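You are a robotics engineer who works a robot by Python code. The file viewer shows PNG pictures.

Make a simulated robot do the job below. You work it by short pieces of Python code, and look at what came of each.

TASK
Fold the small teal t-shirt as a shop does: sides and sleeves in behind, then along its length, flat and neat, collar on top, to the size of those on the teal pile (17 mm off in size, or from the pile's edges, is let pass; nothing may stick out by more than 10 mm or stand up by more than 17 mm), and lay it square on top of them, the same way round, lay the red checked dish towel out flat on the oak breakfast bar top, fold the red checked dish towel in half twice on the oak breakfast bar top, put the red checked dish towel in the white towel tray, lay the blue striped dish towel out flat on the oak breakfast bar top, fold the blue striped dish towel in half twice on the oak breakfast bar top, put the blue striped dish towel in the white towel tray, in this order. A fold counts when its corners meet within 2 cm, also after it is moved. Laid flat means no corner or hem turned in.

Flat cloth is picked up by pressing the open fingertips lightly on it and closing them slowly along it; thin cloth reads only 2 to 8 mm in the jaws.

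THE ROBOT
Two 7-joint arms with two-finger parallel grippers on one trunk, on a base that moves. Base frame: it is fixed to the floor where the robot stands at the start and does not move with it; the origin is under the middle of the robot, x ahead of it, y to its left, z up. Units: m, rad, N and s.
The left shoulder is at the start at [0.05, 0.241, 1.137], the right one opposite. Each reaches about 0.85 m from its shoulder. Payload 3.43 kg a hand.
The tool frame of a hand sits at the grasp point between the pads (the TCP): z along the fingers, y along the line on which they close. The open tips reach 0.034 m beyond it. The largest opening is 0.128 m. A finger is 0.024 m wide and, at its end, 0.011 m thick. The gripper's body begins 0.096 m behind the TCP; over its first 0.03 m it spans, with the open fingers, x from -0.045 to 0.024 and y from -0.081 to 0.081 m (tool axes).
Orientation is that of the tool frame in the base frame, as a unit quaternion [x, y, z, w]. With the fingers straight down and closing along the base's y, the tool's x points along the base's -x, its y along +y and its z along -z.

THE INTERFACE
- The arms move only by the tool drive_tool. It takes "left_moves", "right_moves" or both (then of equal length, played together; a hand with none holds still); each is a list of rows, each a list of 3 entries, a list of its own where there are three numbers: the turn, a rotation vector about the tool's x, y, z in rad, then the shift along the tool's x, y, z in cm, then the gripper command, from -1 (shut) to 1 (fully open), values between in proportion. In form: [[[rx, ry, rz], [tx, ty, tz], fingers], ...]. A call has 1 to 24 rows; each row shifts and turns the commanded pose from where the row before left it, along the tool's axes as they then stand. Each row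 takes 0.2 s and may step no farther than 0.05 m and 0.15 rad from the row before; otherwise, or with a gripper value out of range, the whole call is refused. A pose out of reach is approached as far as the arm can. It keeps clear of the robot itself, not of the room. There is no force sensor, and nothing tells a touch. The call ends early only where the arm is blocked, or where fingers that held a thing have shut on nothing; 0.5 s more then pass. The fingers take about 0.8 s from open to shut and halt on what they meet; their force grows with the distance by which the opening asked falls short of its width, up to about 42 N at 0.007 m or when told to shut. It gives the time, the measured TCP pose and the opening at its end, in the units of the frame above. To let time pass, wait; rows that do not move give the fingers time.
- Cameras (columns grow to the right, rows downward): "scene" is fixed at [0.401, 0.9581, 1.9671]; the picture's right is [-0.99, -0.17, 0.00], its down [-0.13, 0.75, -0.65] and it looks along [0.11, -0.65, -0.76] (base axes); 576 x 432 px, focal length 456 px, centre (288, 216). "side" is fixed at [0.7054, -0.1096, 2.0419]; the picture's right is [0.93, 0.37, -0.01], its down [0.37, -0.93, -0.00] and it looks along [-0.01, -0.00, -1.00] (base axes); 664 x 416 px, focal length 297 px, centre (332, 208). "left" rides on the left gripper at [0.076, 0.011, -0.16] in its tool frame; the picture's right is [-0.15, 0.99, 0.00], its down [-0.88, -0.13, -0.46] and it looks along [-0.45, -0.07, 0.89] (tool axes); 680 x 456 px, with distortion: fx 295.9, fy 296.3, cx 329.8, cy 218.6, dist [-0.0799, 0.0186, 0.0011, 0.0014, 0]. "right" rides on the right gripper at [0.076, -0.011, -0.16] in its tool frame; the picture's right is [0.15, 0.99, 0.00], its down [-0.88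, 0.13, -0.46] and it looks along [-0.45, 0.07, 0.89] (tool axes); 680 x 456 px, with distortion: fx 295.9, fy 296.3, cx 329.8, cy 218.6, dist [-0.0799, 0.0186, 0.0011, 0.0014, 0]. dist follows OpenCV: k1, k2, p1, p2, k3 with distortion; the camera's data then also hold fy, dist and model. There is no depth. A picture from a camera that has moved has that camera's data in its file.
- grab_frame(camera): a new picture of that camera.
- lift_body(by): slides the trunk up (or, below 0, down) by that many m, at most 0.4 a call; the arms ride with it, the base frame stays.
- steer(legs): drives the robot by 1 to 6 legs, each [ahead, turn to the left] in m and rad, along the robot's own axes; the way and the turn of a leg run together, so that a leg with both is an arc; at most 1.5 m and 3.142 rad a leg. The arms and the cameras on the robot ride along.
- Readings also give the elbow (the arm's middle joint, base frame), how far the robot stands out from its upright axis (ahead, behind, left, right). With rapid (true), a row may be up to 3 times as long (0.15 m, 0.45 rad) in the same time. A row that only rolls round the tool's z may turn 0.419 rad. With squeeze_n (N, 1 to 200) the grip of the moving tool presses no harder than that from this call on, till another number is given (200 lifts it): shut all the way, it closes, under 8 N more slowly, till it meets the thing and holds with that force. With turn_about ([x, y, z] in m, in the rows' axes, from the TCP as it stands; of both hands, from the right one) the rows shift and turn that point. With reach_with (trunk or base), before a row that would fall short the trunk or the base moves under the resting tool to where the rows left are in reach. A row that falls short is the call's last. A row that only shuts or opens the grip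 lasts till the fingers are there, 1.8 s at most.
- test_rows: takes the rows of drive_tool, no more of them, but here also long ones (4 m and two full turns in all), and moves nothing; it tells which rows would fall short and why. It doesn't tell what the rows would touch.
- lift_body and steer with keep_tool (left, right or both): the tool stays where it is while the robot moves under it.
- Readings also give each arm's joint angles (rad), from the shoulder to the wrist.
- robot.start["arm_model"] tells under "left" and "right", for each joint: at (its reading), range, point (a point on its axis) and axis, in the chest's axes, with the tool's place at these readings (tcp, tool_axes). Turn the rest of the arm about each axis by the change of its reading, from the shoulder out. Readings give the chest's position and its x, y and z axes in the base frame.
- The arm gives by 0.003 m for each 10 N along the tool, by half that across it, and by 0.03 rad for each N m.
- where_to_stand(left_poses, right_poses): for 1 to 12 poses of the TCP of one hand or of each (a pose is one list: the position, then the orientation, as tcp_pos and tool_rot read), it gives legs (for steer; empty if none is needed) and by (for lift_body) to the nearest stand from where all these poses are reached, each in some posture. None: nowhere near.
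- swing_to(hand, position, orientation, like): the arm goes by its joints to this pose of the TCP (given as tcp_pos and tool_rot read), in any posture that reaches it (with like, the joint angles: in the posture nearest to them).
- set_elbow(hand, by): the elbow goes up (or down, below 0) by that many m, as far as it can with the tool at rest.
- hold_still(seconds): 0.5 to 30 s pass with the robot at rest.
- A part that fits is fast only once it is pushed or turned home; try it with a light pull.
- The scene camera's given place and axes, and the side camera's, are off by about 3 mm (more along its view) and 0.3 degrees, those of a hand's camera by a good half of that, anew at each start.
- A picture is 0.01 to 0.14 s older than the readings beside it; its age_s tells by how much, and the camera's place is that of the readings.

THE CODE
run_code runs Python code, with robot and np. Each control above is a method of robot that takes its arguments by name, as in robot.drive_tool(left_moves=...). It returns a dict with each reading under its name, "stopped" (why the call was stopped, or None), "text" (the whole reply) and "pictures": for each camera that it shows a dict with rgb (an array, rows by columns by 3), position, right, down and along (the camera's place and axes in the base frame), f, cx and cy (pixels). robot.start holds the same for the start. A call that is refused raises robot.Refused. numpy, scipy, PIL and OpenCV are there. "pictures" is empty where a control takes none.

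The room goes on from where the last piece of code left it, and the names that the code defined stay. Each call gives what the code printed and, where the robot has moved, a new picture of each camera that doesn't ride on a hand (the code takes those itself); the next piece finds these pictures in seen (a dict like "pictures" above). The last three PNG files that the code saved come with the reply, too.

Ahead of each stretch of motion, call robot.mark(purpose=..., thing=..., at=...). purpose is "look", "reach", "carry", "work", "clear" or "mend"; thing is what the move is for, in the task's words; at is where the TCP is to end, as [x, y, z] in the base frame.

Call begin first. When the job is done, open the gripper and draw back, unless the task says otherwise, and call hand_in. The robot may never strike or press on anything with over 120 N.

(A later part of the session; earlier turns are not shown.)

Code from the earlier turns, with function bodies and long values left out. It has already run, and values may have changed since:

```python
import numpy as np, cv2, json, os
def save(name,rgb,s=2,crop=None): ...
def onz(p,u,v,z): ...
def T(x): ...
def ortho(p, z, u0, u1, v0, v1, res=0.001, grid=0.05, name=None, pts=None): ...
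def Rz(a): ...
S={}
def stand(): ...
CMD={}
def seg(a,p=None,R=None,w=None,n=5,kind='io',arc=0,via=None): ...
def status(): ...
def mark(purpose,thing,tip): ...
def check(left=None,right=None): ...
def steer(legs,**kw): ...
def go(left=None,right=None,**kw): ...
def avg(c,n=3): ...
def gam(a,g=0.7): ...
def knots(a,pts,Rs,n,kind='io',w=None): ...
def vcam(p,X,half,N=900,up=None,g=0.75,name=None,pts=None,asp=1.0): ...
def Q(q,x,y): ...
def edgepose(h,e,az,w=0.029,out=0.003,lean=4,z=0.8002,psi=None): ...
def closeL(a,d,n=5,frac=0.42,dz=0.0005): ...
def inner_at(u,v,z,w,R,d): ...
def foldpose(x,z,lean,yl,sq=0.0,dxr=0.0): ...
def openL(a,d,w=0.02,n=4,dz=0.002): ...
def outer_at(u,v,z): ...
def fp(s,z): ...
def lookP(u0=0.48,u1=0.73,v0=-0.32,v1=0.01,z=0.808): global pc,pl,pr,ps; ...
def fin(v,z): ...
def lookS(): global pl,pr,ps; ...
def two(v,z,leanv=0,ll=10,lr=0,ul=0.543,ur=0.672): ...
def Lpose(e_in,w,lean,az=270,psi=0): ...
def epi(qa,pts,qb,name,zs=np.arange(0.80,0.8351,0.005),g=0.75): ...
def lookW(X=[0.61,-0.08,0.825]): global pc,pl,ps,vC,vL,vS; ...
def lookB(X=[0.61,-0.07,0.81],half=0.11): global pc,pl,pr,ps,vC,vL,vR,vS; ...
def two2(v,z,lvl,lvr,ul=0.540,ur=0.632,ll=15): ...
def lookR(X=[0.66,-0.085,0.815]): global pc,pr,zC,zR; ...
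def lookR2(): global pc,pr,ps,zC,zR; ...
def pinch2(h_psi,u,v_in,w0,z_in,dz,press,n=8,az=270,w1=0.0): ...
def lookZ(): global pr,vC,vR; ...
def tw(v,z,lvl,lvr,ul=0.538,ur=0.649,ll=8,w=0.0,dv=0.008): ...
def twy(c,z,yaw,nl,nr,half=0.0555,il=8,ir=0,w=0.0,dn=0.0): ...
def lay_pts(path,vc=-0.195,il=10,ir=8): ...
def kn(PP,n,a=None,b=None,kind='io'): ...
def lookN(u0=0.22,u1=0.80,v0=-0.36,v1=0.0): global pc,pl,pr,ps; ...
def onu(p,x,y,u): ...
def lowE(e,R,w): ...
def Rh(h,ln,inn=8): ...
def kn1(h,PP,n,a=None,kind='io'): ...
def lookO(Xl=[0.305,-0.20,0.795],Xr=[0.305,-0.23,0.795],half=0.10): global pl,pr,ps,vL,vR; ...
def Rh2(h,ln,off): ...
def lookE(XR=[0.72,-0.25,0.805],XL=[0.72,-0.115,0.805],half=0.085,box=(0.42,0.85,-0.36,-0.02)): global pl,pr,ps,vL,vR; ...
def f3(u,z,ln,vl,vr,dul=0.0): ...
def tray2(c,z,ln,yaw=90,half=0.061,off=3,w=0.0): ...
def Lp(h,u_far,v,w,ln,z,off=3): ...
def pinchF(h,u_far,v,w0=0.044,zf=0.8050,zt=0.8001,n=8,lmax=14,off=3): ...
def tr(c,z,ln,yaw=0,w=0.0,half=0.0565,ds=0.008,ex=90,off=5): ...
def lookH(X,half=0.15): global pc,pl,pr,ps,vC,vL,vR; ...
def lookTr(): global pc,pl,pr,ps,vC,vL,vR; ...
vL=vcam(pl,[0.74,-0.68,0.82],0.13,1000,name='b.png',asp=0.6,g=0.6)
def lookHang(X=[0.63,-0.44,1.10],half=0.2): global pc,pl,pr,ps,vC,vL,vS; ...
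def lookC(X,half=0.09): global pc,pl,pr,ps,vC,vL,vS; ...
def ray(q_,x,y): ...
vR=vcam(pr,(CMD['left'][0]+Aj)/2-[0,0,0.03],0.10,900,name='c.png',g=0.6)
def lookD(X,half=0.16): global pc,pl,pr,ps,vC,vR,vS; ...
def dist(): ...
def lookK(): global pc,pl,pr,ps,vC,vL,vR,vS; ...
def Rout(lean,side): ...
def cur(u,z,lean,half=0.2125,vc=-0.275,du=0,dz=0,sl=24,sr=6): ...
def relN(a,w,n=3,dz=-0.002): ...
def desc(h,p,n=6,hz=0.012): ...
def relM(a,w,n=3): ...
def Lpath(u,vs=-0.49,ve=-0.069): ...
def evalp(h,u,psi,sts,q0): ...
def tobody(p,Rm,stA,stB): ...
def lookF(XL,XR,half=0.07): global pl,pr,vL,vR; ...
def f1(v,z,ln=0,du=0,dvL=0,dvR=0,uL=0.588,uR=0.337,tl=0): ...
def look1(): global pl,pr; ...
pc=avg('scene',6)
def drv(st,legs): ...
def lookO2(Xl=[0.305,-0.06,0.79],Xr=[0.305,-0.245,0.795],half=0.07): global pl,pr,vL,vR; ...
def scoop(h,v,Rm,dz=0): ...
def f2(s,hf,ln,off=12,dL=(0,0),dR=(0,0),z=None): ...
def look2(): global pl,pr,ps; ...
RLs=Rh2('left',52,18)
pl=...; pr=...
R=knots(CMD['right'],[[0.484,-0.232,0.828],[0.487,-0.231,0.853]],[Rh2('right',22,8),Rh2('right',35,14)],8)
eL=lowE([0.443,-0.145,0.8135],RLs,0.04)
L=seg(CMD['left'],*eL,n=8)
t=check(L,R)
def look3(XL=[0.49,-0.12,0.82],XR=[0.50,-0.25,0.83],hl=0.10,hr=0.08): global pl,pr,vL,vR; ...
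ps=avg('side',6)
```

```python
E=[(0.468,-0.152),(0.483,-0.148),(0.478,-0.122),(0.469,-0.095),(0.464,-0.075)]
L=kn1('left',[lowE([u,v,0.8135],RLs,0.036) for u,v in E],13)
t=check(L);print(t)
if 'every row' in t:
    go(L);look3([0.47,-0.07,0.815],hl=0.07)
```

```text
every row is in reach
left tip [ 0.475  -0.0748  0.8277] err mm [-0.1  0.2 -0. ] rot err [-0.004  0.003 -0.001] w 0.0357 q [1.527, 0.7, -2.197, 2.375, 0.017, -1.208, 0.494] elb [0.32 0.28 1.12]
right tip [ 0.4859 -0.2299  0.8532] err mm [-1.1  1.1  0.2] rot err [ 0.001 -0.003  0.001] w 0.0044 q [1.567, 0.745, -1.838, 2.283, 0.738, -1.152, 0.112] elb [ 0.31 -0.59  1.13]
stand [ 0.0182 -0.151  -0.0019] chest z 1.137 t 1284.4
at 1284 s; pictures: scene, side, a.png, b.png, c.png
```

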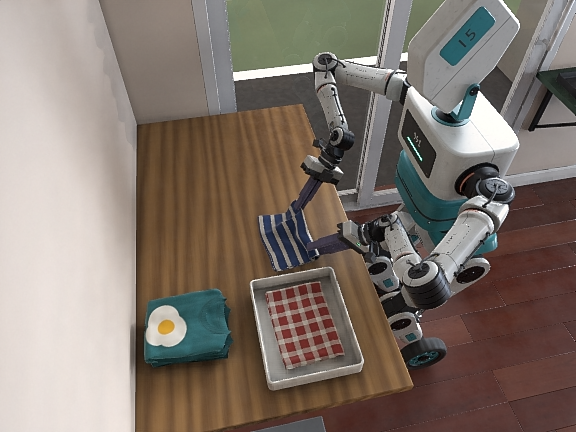

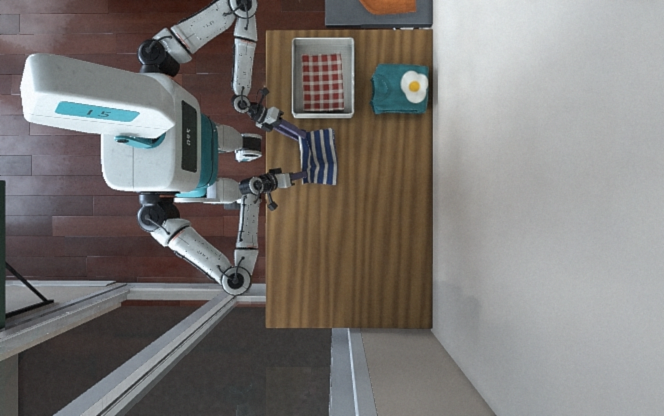

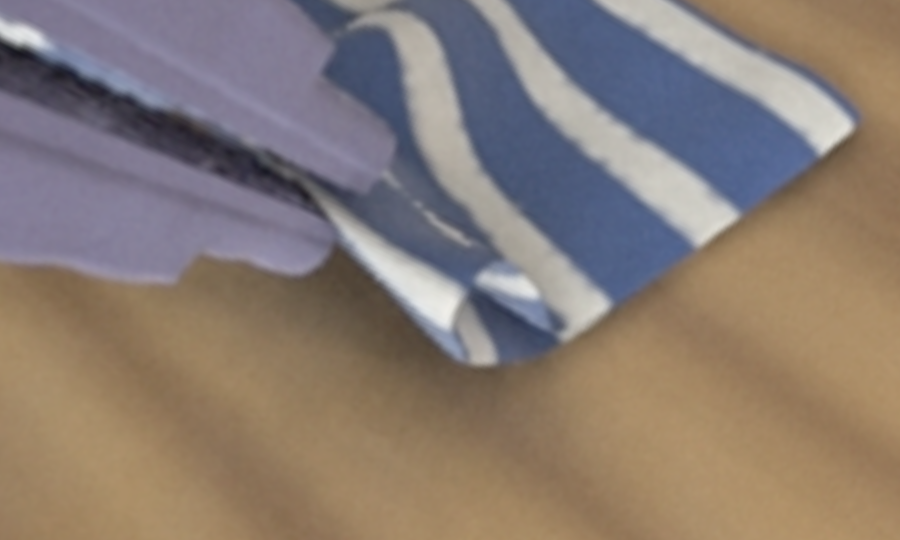

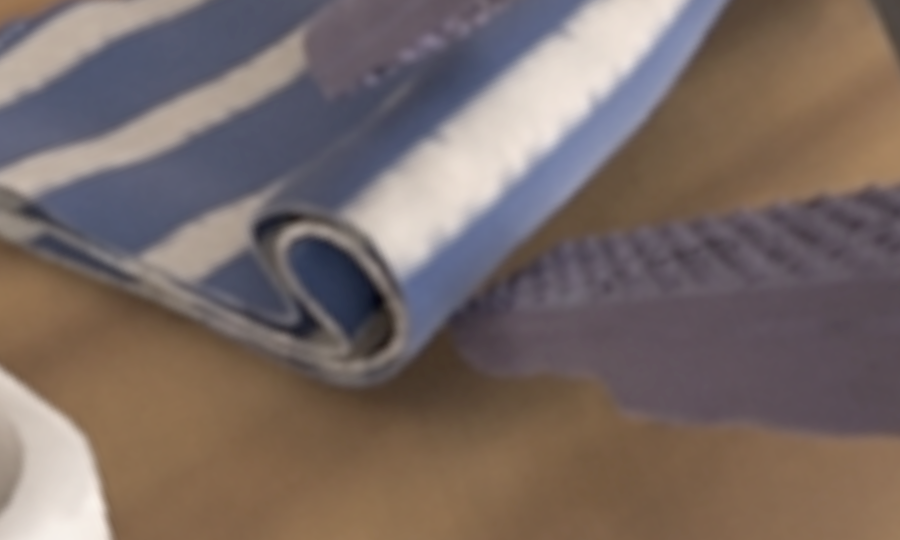

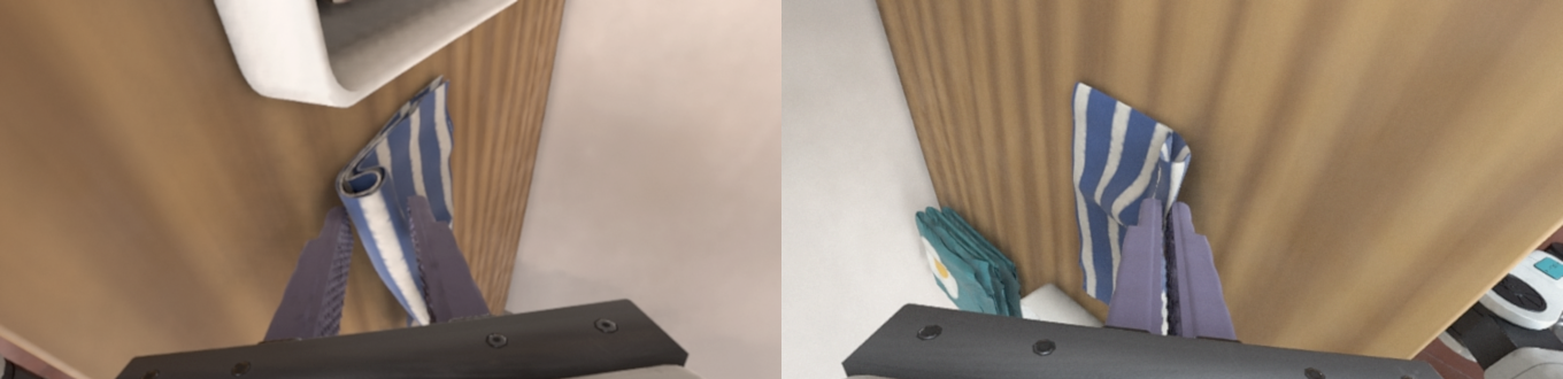

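```python
R22=Rh2('left',22,12)
L=kn1('left',[lowE([0.463,-0.076,0.8115],Rh2('left',37,15),0.037),lowE([0.463,-0.077,0.808],R22,0.035)],6)
L+=seg(L[-1],[0.480,-0.077,0.8095],R22,0.0,n=6,kind='l');L+=[L[-1]]
t=check(L);print(t)
if 'every row' in t:
    go(L);look3([0.48,-0.06,0.82],hl=0.06)
```

```text
every row is in reach
left tip [ 0.4807 -0.0768  0.8103] err mm [0.7 0.2 0.8] rot err [ 0.002 -0.002 -0.002] w 0.011 q [1.798, 0.578, -2.117, 2.091, 1.077, -0.904, 0.103] elb [0.33 0.24 1.19]
right tip [ 0.4859 -0.2299  0.8533] err mm [-1.1  1.1  0.3] rot err [ 0.002 -0.002  0.003] w 0.0044 q [1.566, 0.745, -1.84, 2.281, 0.735, -1.152, 0.113] elb [ 0.31 -0.59  1.13]
stand [ 0.0182 -0.151  -0.0019] chest z 1.1381 t 1288.6
at 1289 s; pictures: scene, side, a.png, b.png, c.png
```

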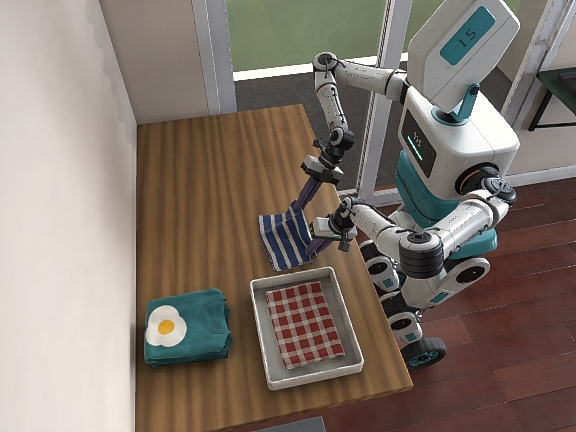

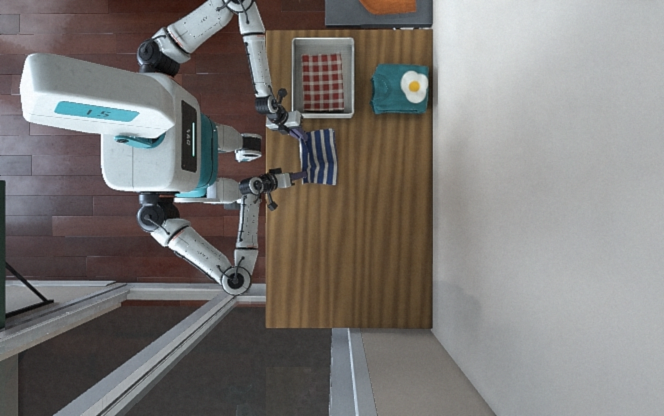

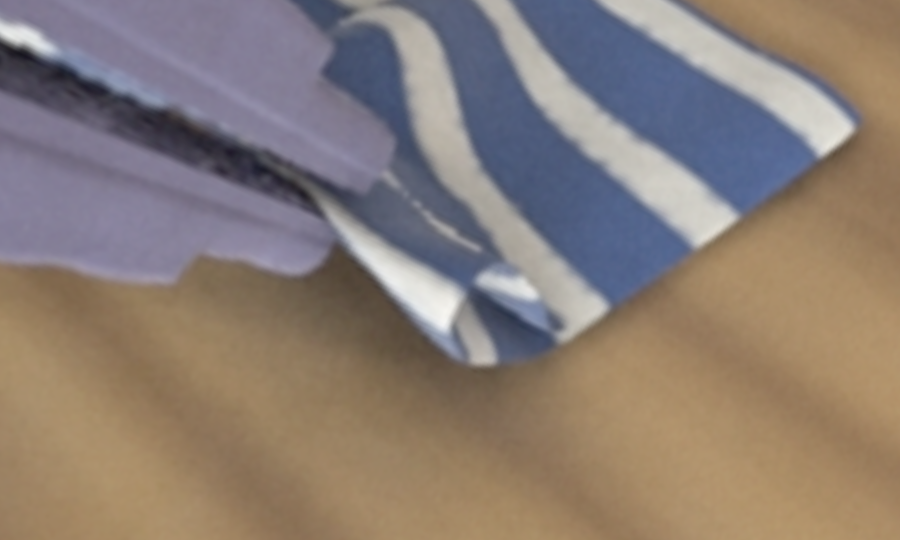

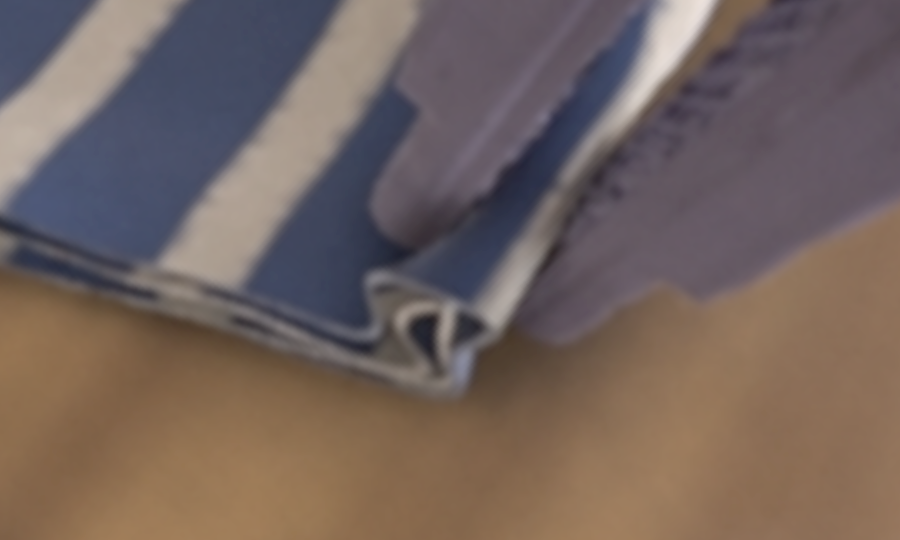

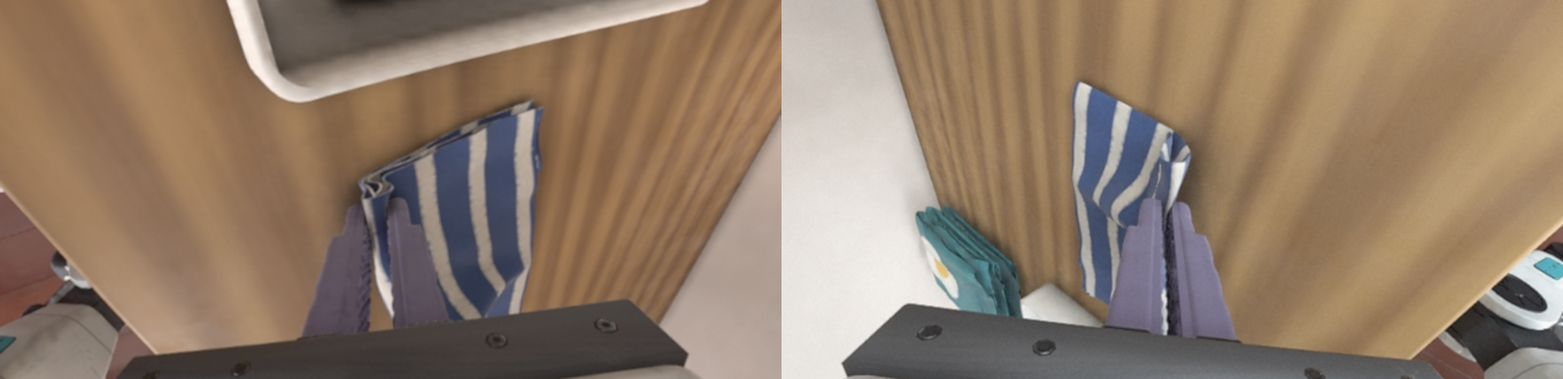

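```python
L=seg(CMD['left'],[0.474,-0.076,0.832],Rh2('left',35,14),0.0,n=6)
go(L+[L[-1]]);look3([0.475,-0.06,0.83],hl=0.06)
```

```text
left tip [ 0.474  -0.0763  0.8326] err mm [ 0.  -0.3  0.6] rot err [-0.002 -0.003 -0.   ] w 0.0112 q [1.744, 0.646, -2.115, 2.297, 0.646, -1.045, 0.353] elb [0.33 0.26 1.17]
right tip [ 0.486  -0.2301  0.8533] err mm [-1.   0.9  0.3] rot err [ 0.001 -0.003  0.001] w 0.0044 q [1.566, 0.745, -1.84, 2.283, 0.735, -1.152, 0.113] elb [ 0.31 -0.59  1.13]
stand [ 0.0182 -0.151  -0.0019] chest z 1.1381 t 1290.2
at 1290 s; pictures: scene, side, a.png, b.png, c.png
```

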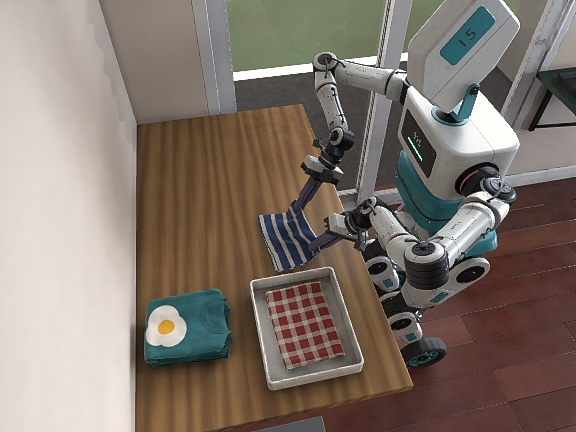

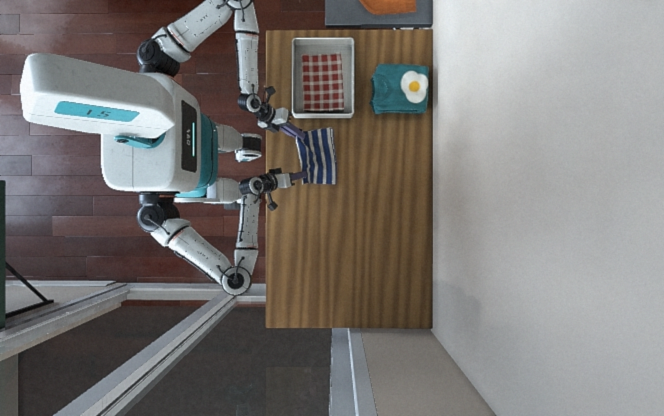

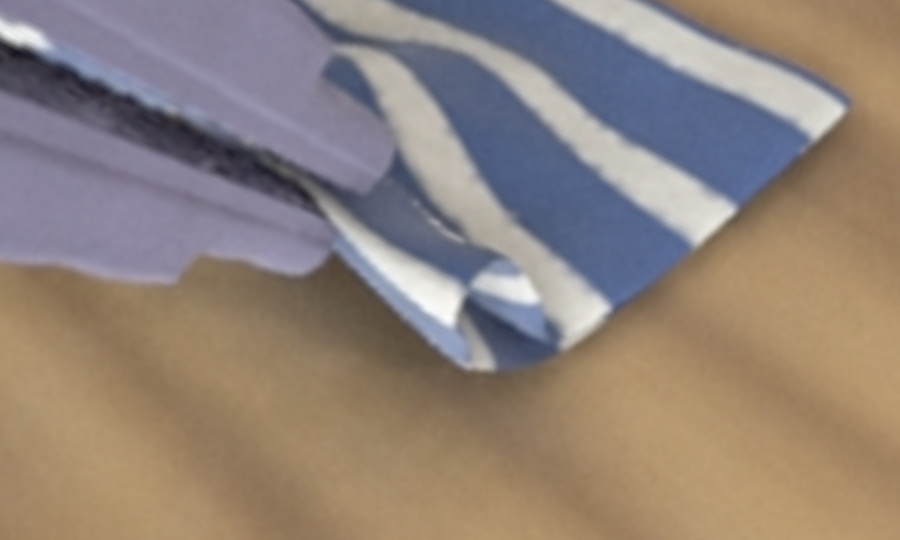

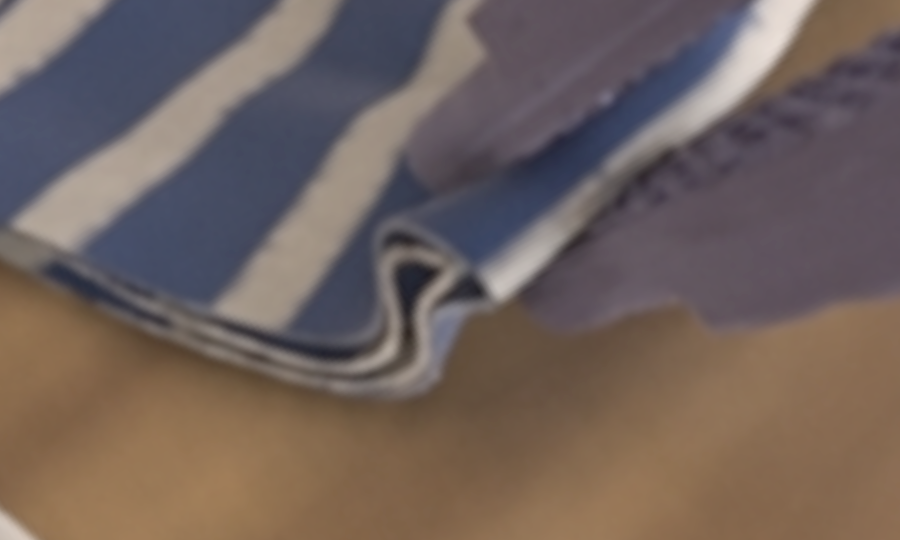

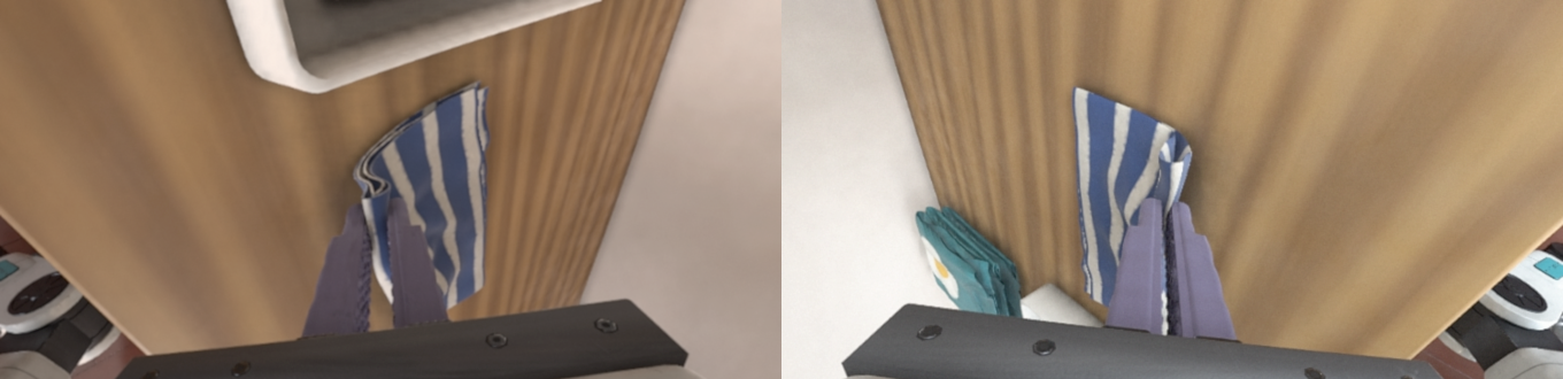

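```python
mark('mend','blue striped dish towel',[0.46,-0.072,0.804])
ps=avg('side',5);ortho(ps,0.805,0.38,0.66,-0.30,0.0,res=0.0004,grid=0.02,name='c.png')
L=seg(CMD['left'],[0.457,-0.075,0.814],Rh2('left',42,12),0.0,n=5)
R=seg(CMD['right'],[0.470,-0.231,0.822],Rh2('right',30,12),0.0,n=5)
a=L[-1]
L+=seg(a,[0.447,-0.075,0.819],Rh2('left',20,8),0.042,n=6,kind='l');L+=[L[-1]]
t=check(L,R);print(t)
if 'every row' in t:
    go(L,R);look3([0.46,-0.06,0.815],[0.49,-0.25,0.815],hl=0.06)
    ps=avg('side',5);ortho(ps,0.805,0.38,0.66,-0.30,0.0,res=0.0004,grid=0.02,name='c.png')
```

```text
every row is in reach
left tip [ 0.4476 -0.0748  0.8195] err mm [0.6 0.2 0.5] rot err [-0.001  0.002 -0.003] w 0.0426 q [1.815, 0.548, -2.072, 2.171, 1.134, -1.038, 0.166] elb [0.34 0.24 1.2 ]
right tip [ 0.4693 -0.2301  0.8221] err mm [-0.7  0.9  0.1] rot err [ 0.001 -0.005  0.002] w 0.0044 q [1.525, 0.703, -1.857, 2.25, 0.777, -1.173, 0.126] elb [ 0.32 -0.58  1.12]
stand [ 0.0181 -0.151  -0.0019] chest z 1.1376 t 1293.2
at 1293 s; pictures: scene, side, a.png, b.png, c.png
```

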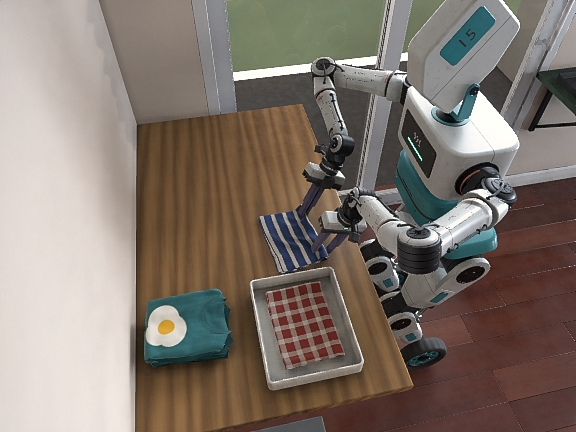

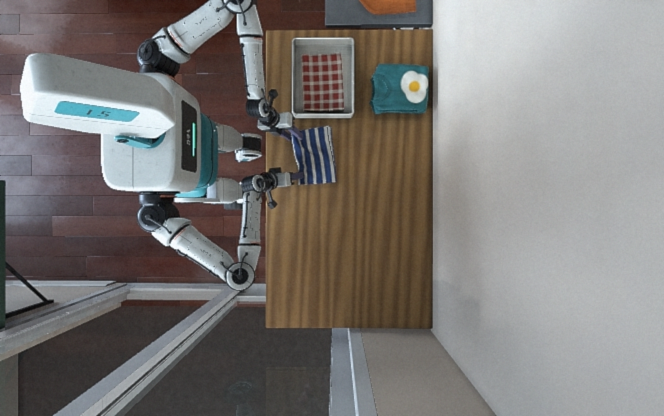

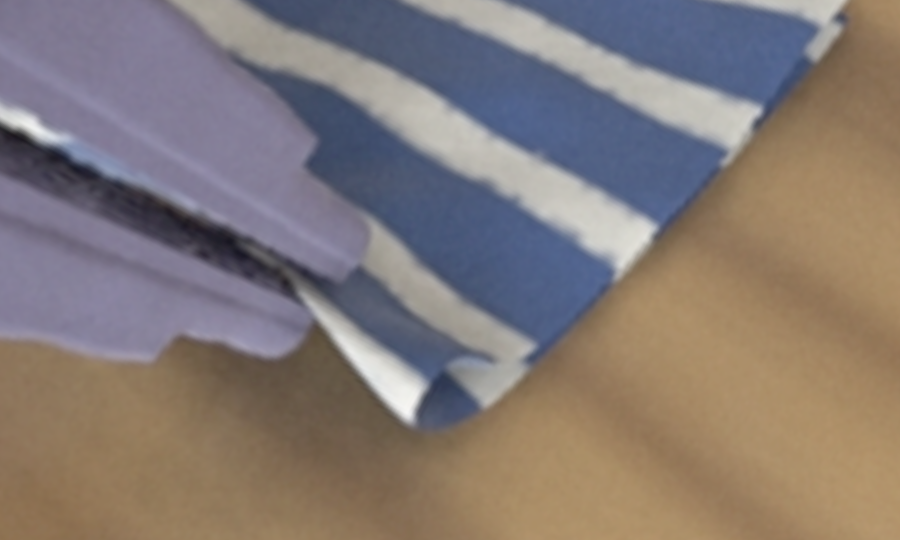

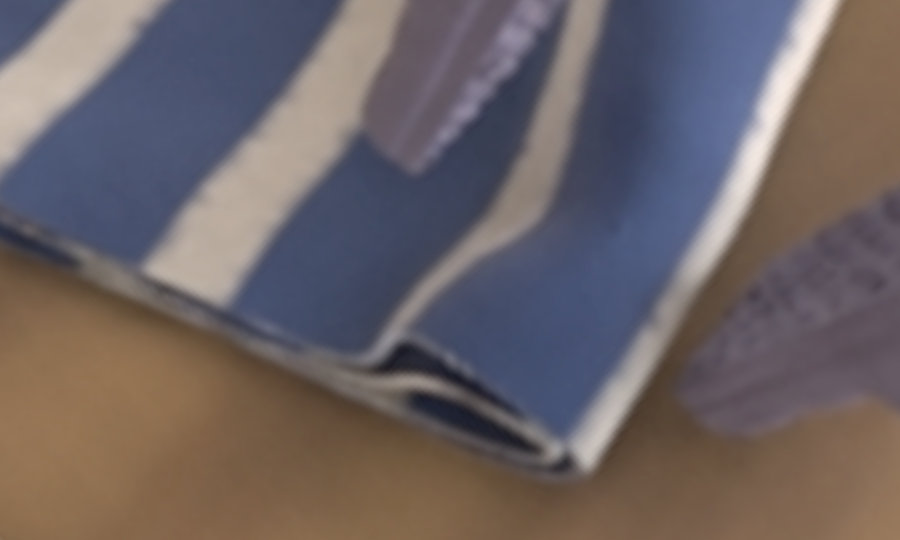

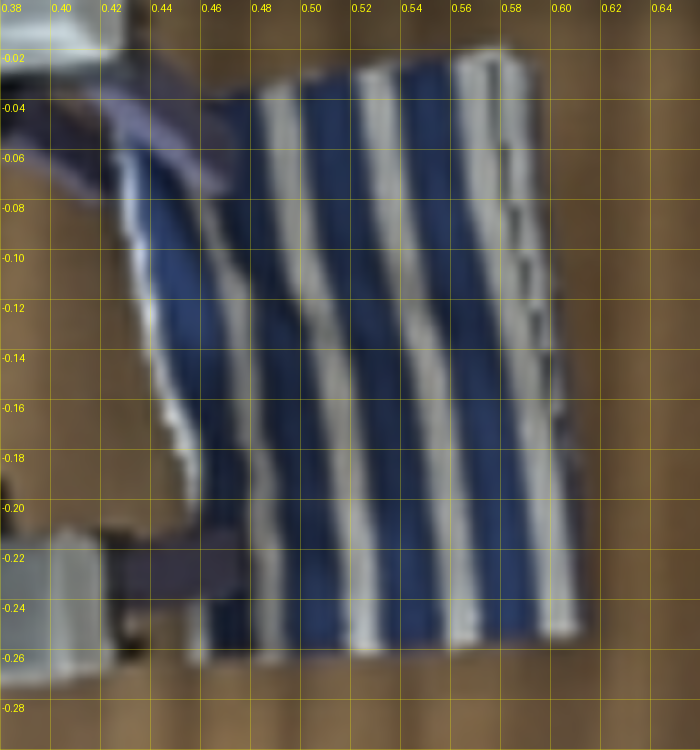

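```python
for nm,x,y,z in [('tip corner',592,472,0.804),('tip',680,330,0.804),('tip2',745,225,0.805),('tip3',830,15,0.806),('hump',405,340,0.813),('hump base',375,360,0.806),('stripe',230,305,0.806)]:
    print(nm,np.array(onz(vL,x,y,z)).round(4))
ortho(pl,0.806,0.40,0.62,-0.14,0.0,res=0.00025,grid=0.02,name='a.png')
```

```text
tip corner [ 0.4306 -0.0512  0.804 ]
tip [ 0.4324 -0.0762  0.804 ]
tip2 [ 0.4337 -0.0958  0.805 ]
tip3 [ 0.4425 -0.1364  0.806 ]
hump [ 0.4592 -0.0488  0.813 ]
hump base [ 0.4631 -0.0469  0.806 ]
stripe [ 0.4845 -0.042   0.806 ]
at 1293 s; pictures: a.png
```

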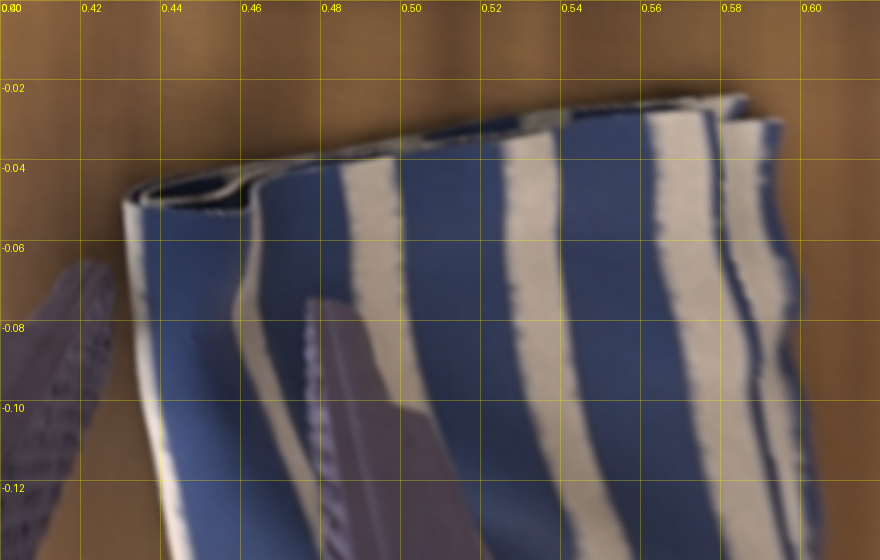

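```python
mark('reach','blue striped dish towel',[0.452,-0.073,0.803])
pL=pinchF('left',0.4545,-0.073,w0=0.033,zf=0.8040,zt=0.8003,n=7,lmax=12,off=3)
L=knots(CMD['left'],[pL[0][0]+[0,0,0.016],pL[0][0]],[pL[0][1]]*2,7,w=[0.033]*2)
L=L+pL+[pL[-1]]
L+=seg(L[-1],[0.452,-0.073,0.818],Rh2('left',20,8),0.0,n=4)
t=check(L);print(t)
if 'every row' in t:
    go(L);look3([0.46,-0.06,0.815],[0.49,-0.25,0.815],hl=0.06)
```

```text
every row is in reach
left tip [ 0.4525 -0.0729  0.8185] err mm [0.5 0.1 0.5] rot err [-0.    -0.    -0.001] w 0.0036 q [1.82, 0.548, -2.086, 2.159, 1.133, -1.025, 0.161] elb [0.34 0.24 1.2 ]
right tip [ 0.4693 -0.2303  0.8222] err mm [-0.7  0.7  0.2] rot err [ 0.003 -0.003  0.   ] w 0.0044 q [1.524, 0.703, -1.859, 2.25, 0.773, -1.171, 0.126] elb [ 0.32 -0.58  1.12]
stand [ 0.0182 -0.151  -0.0019] chest z 1.1384 t 1298.4
at 1299 s; pictures: scene, side, a.png, b.png, c.png
```

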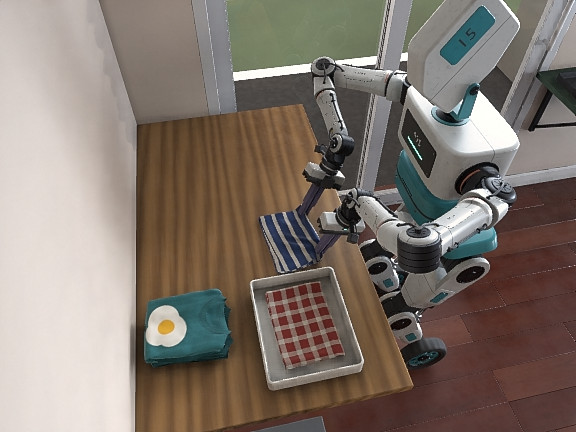

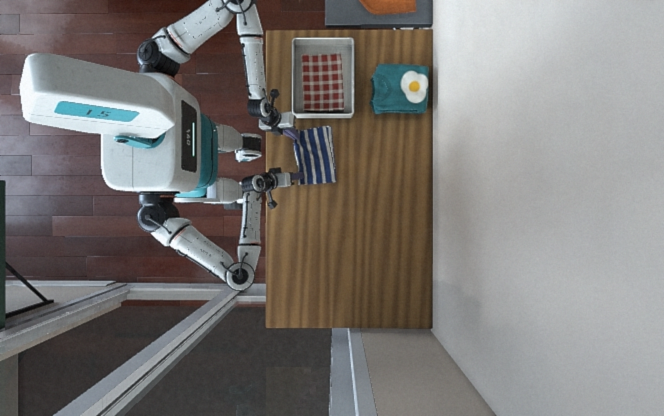

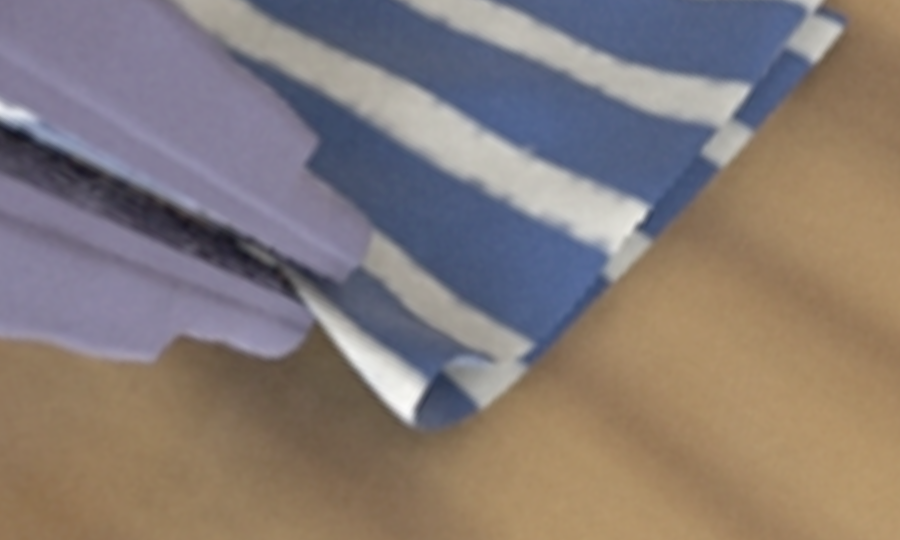

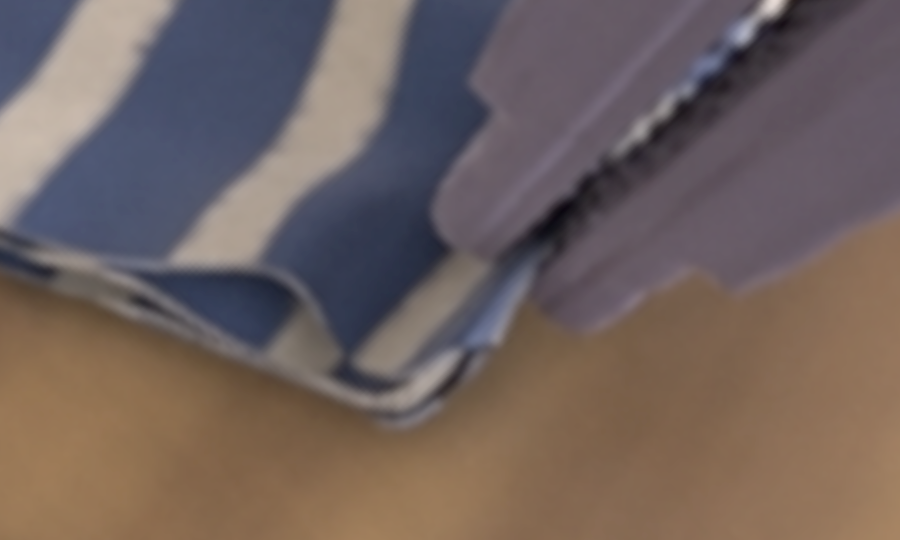

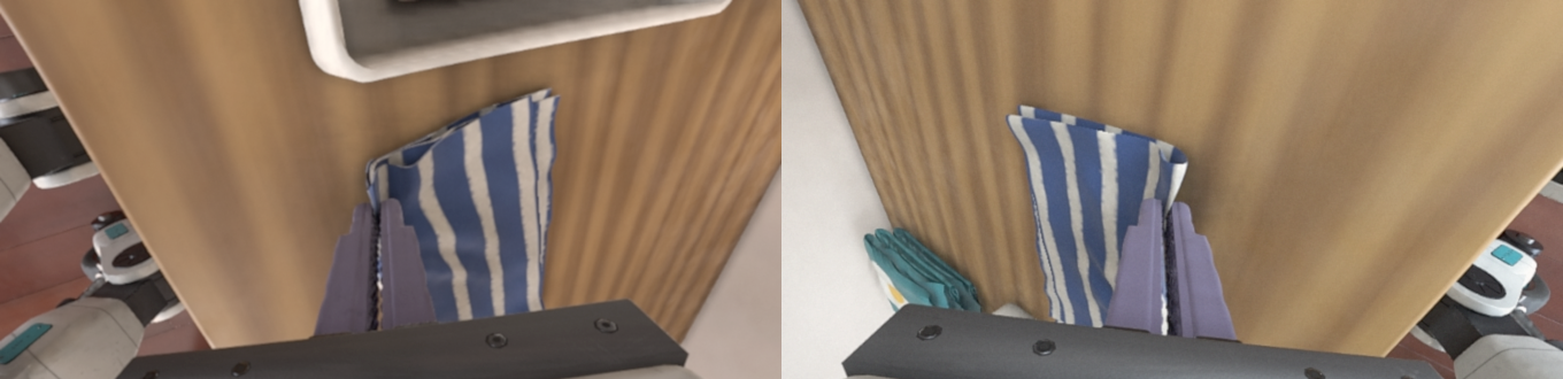

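```python
print(S['stands out'])
mark('carry','blue striped dish towel',[0.502,0.259,0.825])
s0=stand();legs=[[0.065,0.42]];stT=drv(s0,legs)
def tb(u,z,ln,off=8,w=0.,du=0.0,dz=0.011,vL=0.259,vR=0.093):
    return [(np.array([u+du,vL,z]),Rh2('left',ln,off),w),(np.array([u,vR,z+dz]),Rh2('right',ln,off),w)]
H=[(*tobody(p[0],p[1],stT,s0),0.) for p in tb(0.635,1.045,26)]
print(stT,H[0][0],H[1][0])
PP=[[(np.array([0.50,-0.069,0.875]),Rh2('left',20,8),0.),(np.array([0.505,-0.233,0.884]),Rh2('right',24,10),0.)],
    [(np.array([0.575,-0.058,0.955]),Rz(-0.08)@Rh2('left',22,8),0.),(np.array([0.565,-0.223,0.966]),Rz(-0.08)@Rh2('right',23,9),0.)],H]
L,R=kn(PP,16)
t=check(L,R);print(t)
def look4():
    global pl,pr,pc,vL,vR
    pl=avg('left',3);pr=avg('right',3);pc=avg('scene',6)
    a=CMD['left'][0];b=CMD['right'][0]
    vL=vcam(pl,a+[0,0.02,-0.10],0.07,800,name='a.png',asp=0.8,up=[1,0,0])
    vC=vcam(pc,(a+b)/2-[0,0,0.07],0.16,800,name='b.png',asp=0.9,g=0.7)
    save('c.png',np.hstack([gam(pl['rgb'],0.8),gam(pr['rgb'],0.8)])[:330],1.15)
if 'every row' in t:
    go(L,R);look4()
```

```text
[0.46, 0.28, 0.46, 0.49]
[ 0.0813 -0.1377  0.4181] [ 0.6855 -0.0146  1.045 ] [ 0.6178 -0.1661  1.056 ]
every row is in reach
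left tip [ 0.6849 -0.0154  1.0456] err mm [-0.6 -0.8  0.6] rot err [-0.002 -0.005  0.004] w 0.0036 q [1.92, 0.489, -1.714, 1.087, 1.895, -1.26, -1.426] elb [0.34 0.22 1.23]
right tip [ 0.6164 -0.1645  1.0571] err mm [-1.4  1.7  1.1] rot err [ 0.003 -0.006  0.003] w 0.0044 q [1.96, 0.141, -1.613, 1.288, 1.485, -1.538, -0.045] elb [ 0.36 -0.42  1.25]
stand [ 0.0181 -0.151  -0.0019] chest z 1.1371 t 1302.3
at 1305 s; pictures: scene, side, a.png, b.png, c.png
```

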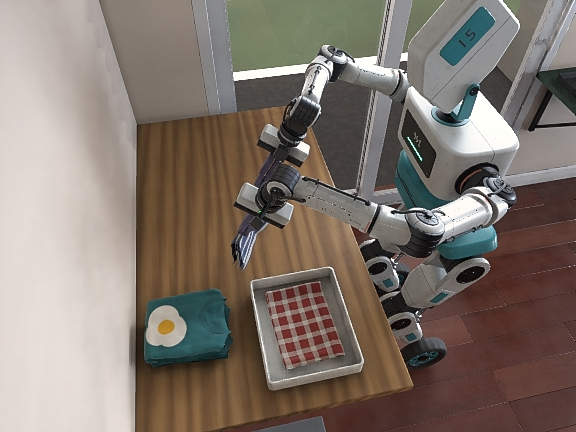

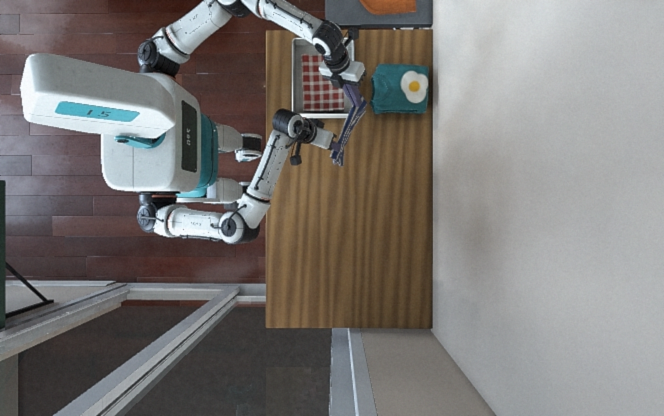

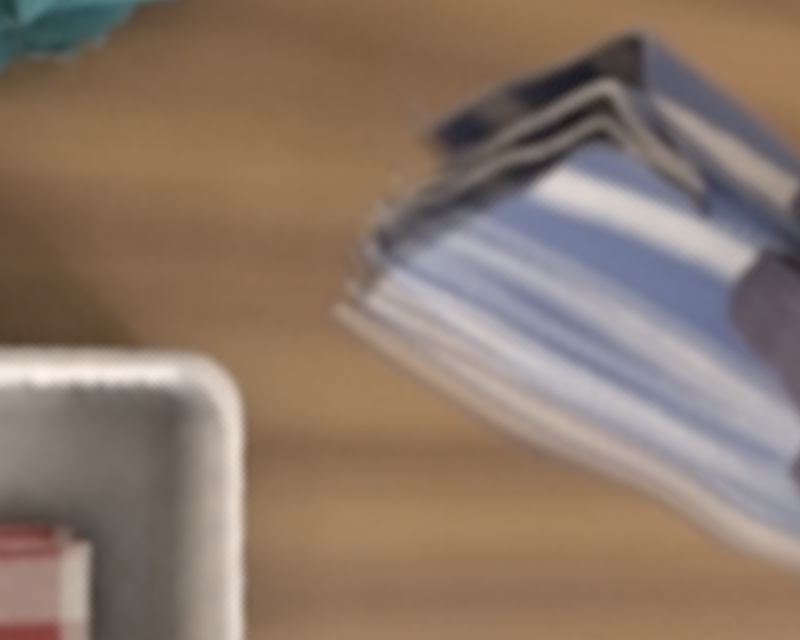

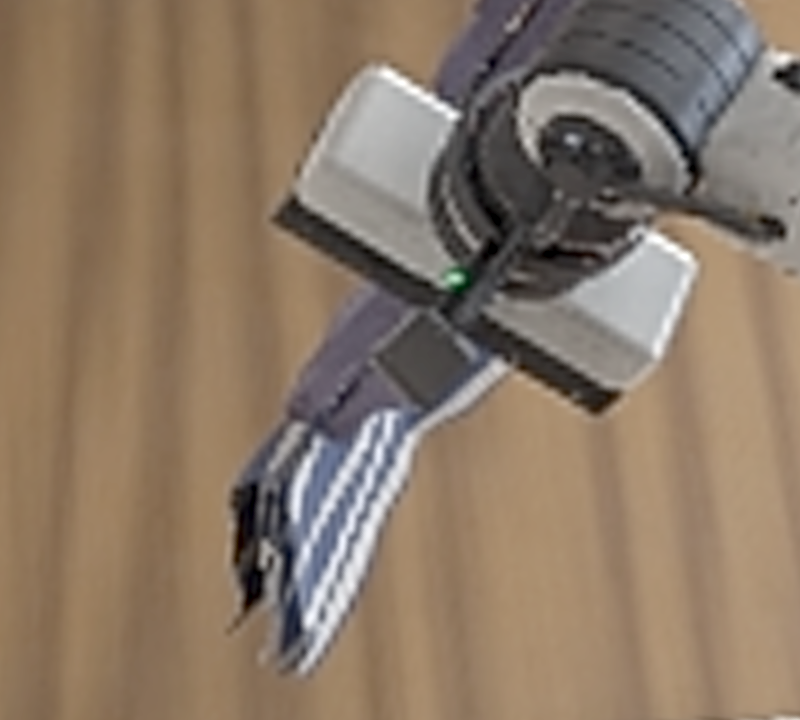

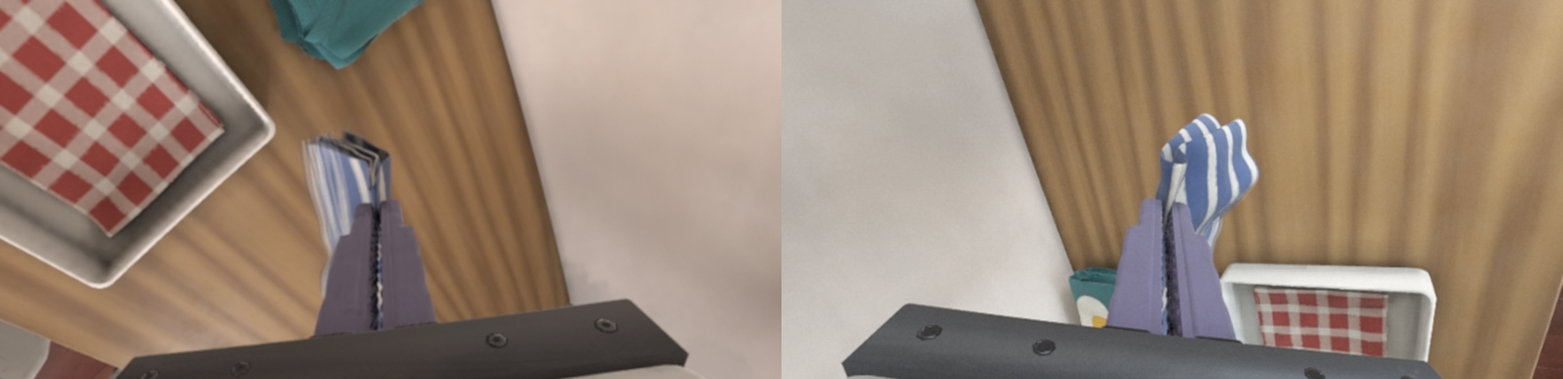

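```python
steer(legs);status()
look4()
vR=vcam(pr,CMD['right'][0]+[0,-0.02,-0.10],0.07,800,name='b.png',asp=0.8,up=[1,0,0])
save('c.png',np.hstack([gam(pl['rgb'],0.8),gam(pr['rgb'],0.8)])[:330],1.15)
```

```text
left tip [0.6352 0.2543 1.0453] err mm [0. 0. 0.] rot err [0. 0. 0.] w 0.0036 q [1.918, 0.487, -1.71, 1.084, 1.894, -1.264, -1.431] elb [0.22 0.33 1.23]
right tip [0.6337 0.0904 1.0559] err mm [0. 0. 0.] rot err [0. 0. 0.] w 0.0044 q [1.958, 0.143, -1.613, 1.288, 1.482, -1.536, -0.044] elb [ 0.5  -0.24  1.25]
stand [ 0.0792 -0.1391  0.4131] chest z 1.1371 t 1306.7
at 1309 s; pictures: scene, side, a.png, b.png, c.png
```

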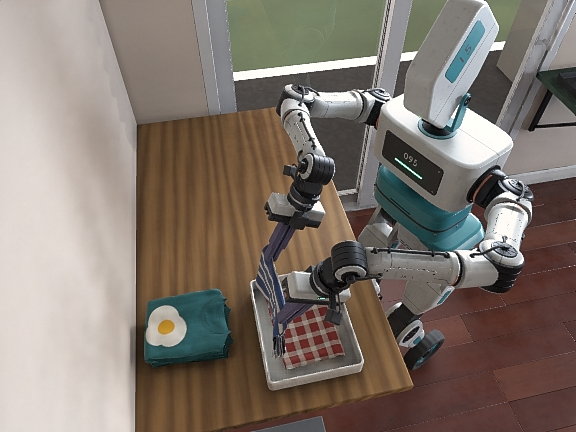

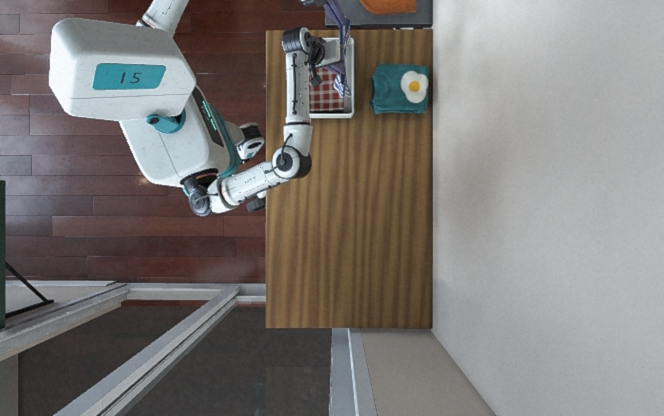

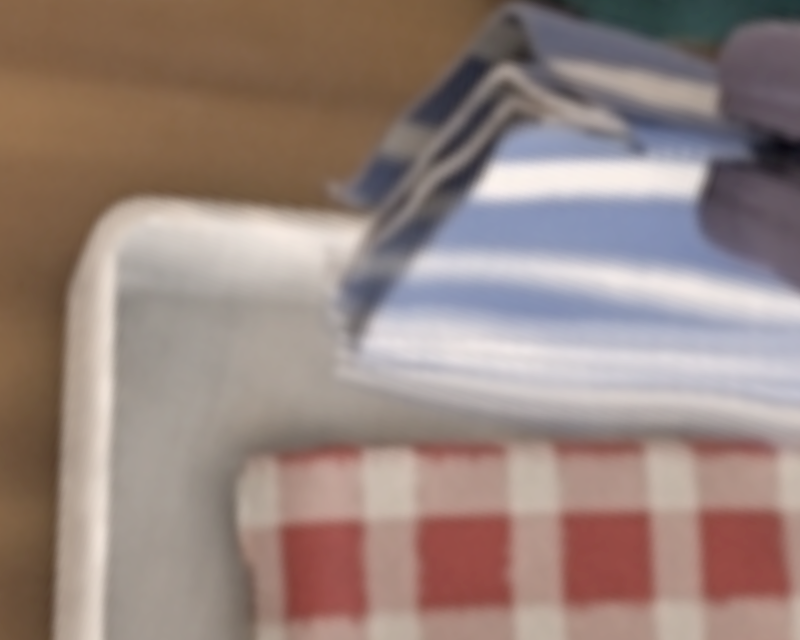

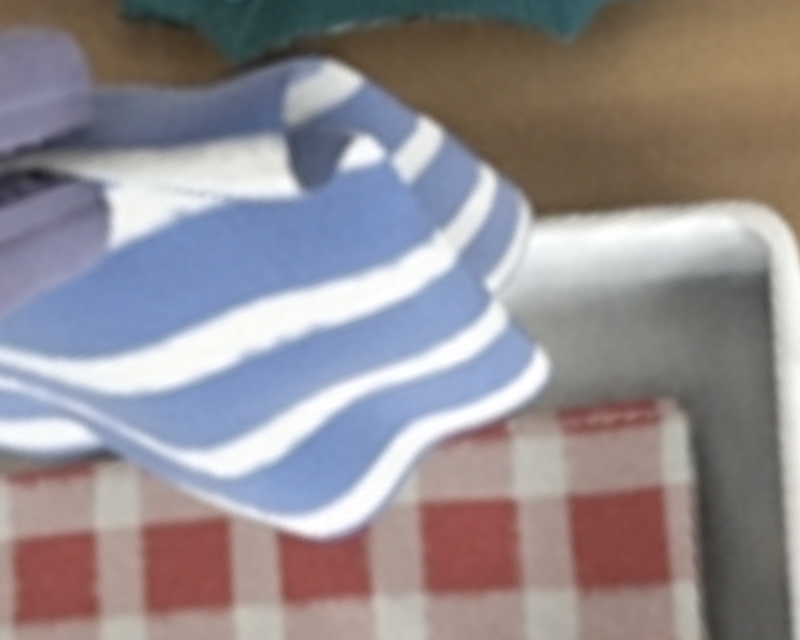

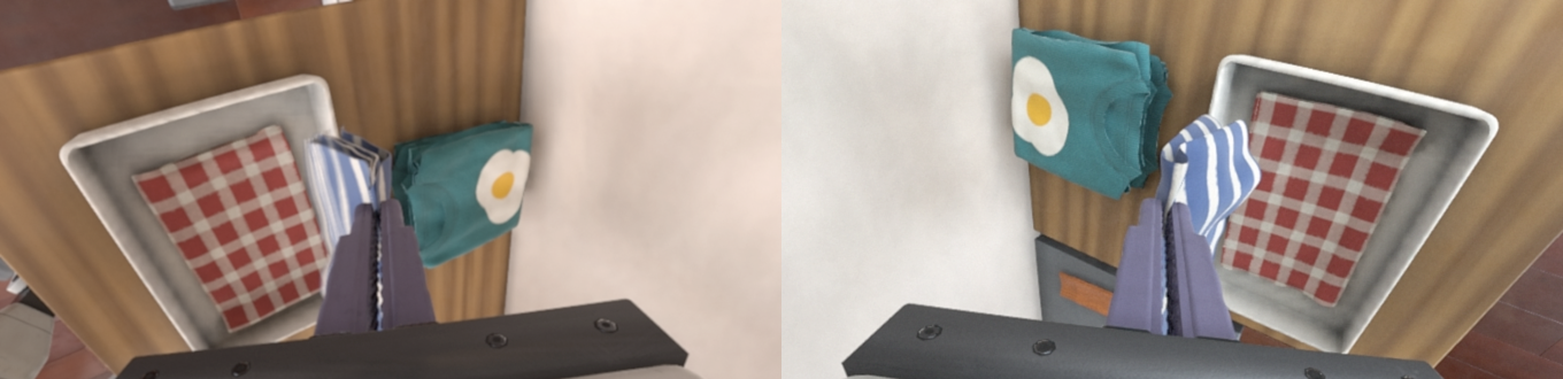

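```python
for nm,p,x,y in [('L near',vL,338,375),('L mid',vL,335,285),('L far',vL,332,190),('L mid hem',vL,700,420),('R near',vR,548,368),('R wave',vR,320,538),('R far',vR,528,220)]:
    print(nm,np.array(onz(p,x,y,0.90)).round(3))
print('rim L',np.array(onz(vL,250,205,0.855)).round(3),np.array(onz(vL,250,235,0.855)).round(3),'rim R',np.array(onz(vR,620,215,0.855)).round(3))
```

```text
L near [0.635 0.273 0.9  ]
L mid [0.653 0.274 0.9  ]
L far [0.673 0.275 0.9  ]
L mid hem [0.63  0.193 0.9  ]
R near [0.636 0.056 0.9  ]
R wave [0.603 0.105 0.9  ]
R far [0.668 0.06  0.9  ]
rim L [0.683 0.283 0.855] [0.676 0.283 0.855] rim R [0.682 0.047 0.855]
at 1309 s; pictures: none, as the robot has not moved
```

```python
def tb(u,z,ln,off=8,w=0.,du=0.0,dz=0.011,vL=0.2535,vR=0.092):
    return [(np.array([u,vL,z]),Rh2('left',ln,off),w),(np.array([u+du,vR,z+dz]),Rh2('right',ln,off),w)]
L,R=kn([tb(0.629,1.015,22),tb(0.632,0.982,18),tb(0.664,0.966,15,du=0.002)],13)
t=check(L,R);print(t)
def look5():
    global pl,pr,pc,vL,vR
    pl=avg('left',3);pr=avg('right',3);pc=avg('scene',6)
    vL=vcam(pl,[0.64,0.27,0.83],0.08,800,name='a.png',asp=0.7)
    vR=vcam(pr,[0.64,0.07,0.83],0.08,800,name='b.png',asp=0.7)
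    save('c.png',np.hstack([gam(pl['rgb'],0.8),gam(pr['rgb'],0.8)])[:330],1.15)
if 'every row' in t:
    go(L,R);look5()
```

```text
every row is in reach
left tip [0.6636 0.2533 0.9652] err mm [-0.4 -0.2 -0.8] rot err [ 0.001 -0.001  0.005] w 0.0034 q [1.749, 0.159, -1.702, 0.515, 1.901, -1.421, -1.649] elb [0.3  0.25 1.19]
right tip [0.666  0.0924 0.9765] err mm [-0.   0.4 -0.5] rot err [ 0.002 -0.004 -0.003] w 0.0044 q [1.777, 0.12, -1.595, 1.045, 1.52, -1.475, -0.239] elb [ 0.51 -0.23  1.2 ]
stand [ 0.0792 -0.1391  0.4131] chest z 1.1371 t 1311.9
at 1313 s; pictures: scene, side, a.png, b.png, c.png
```

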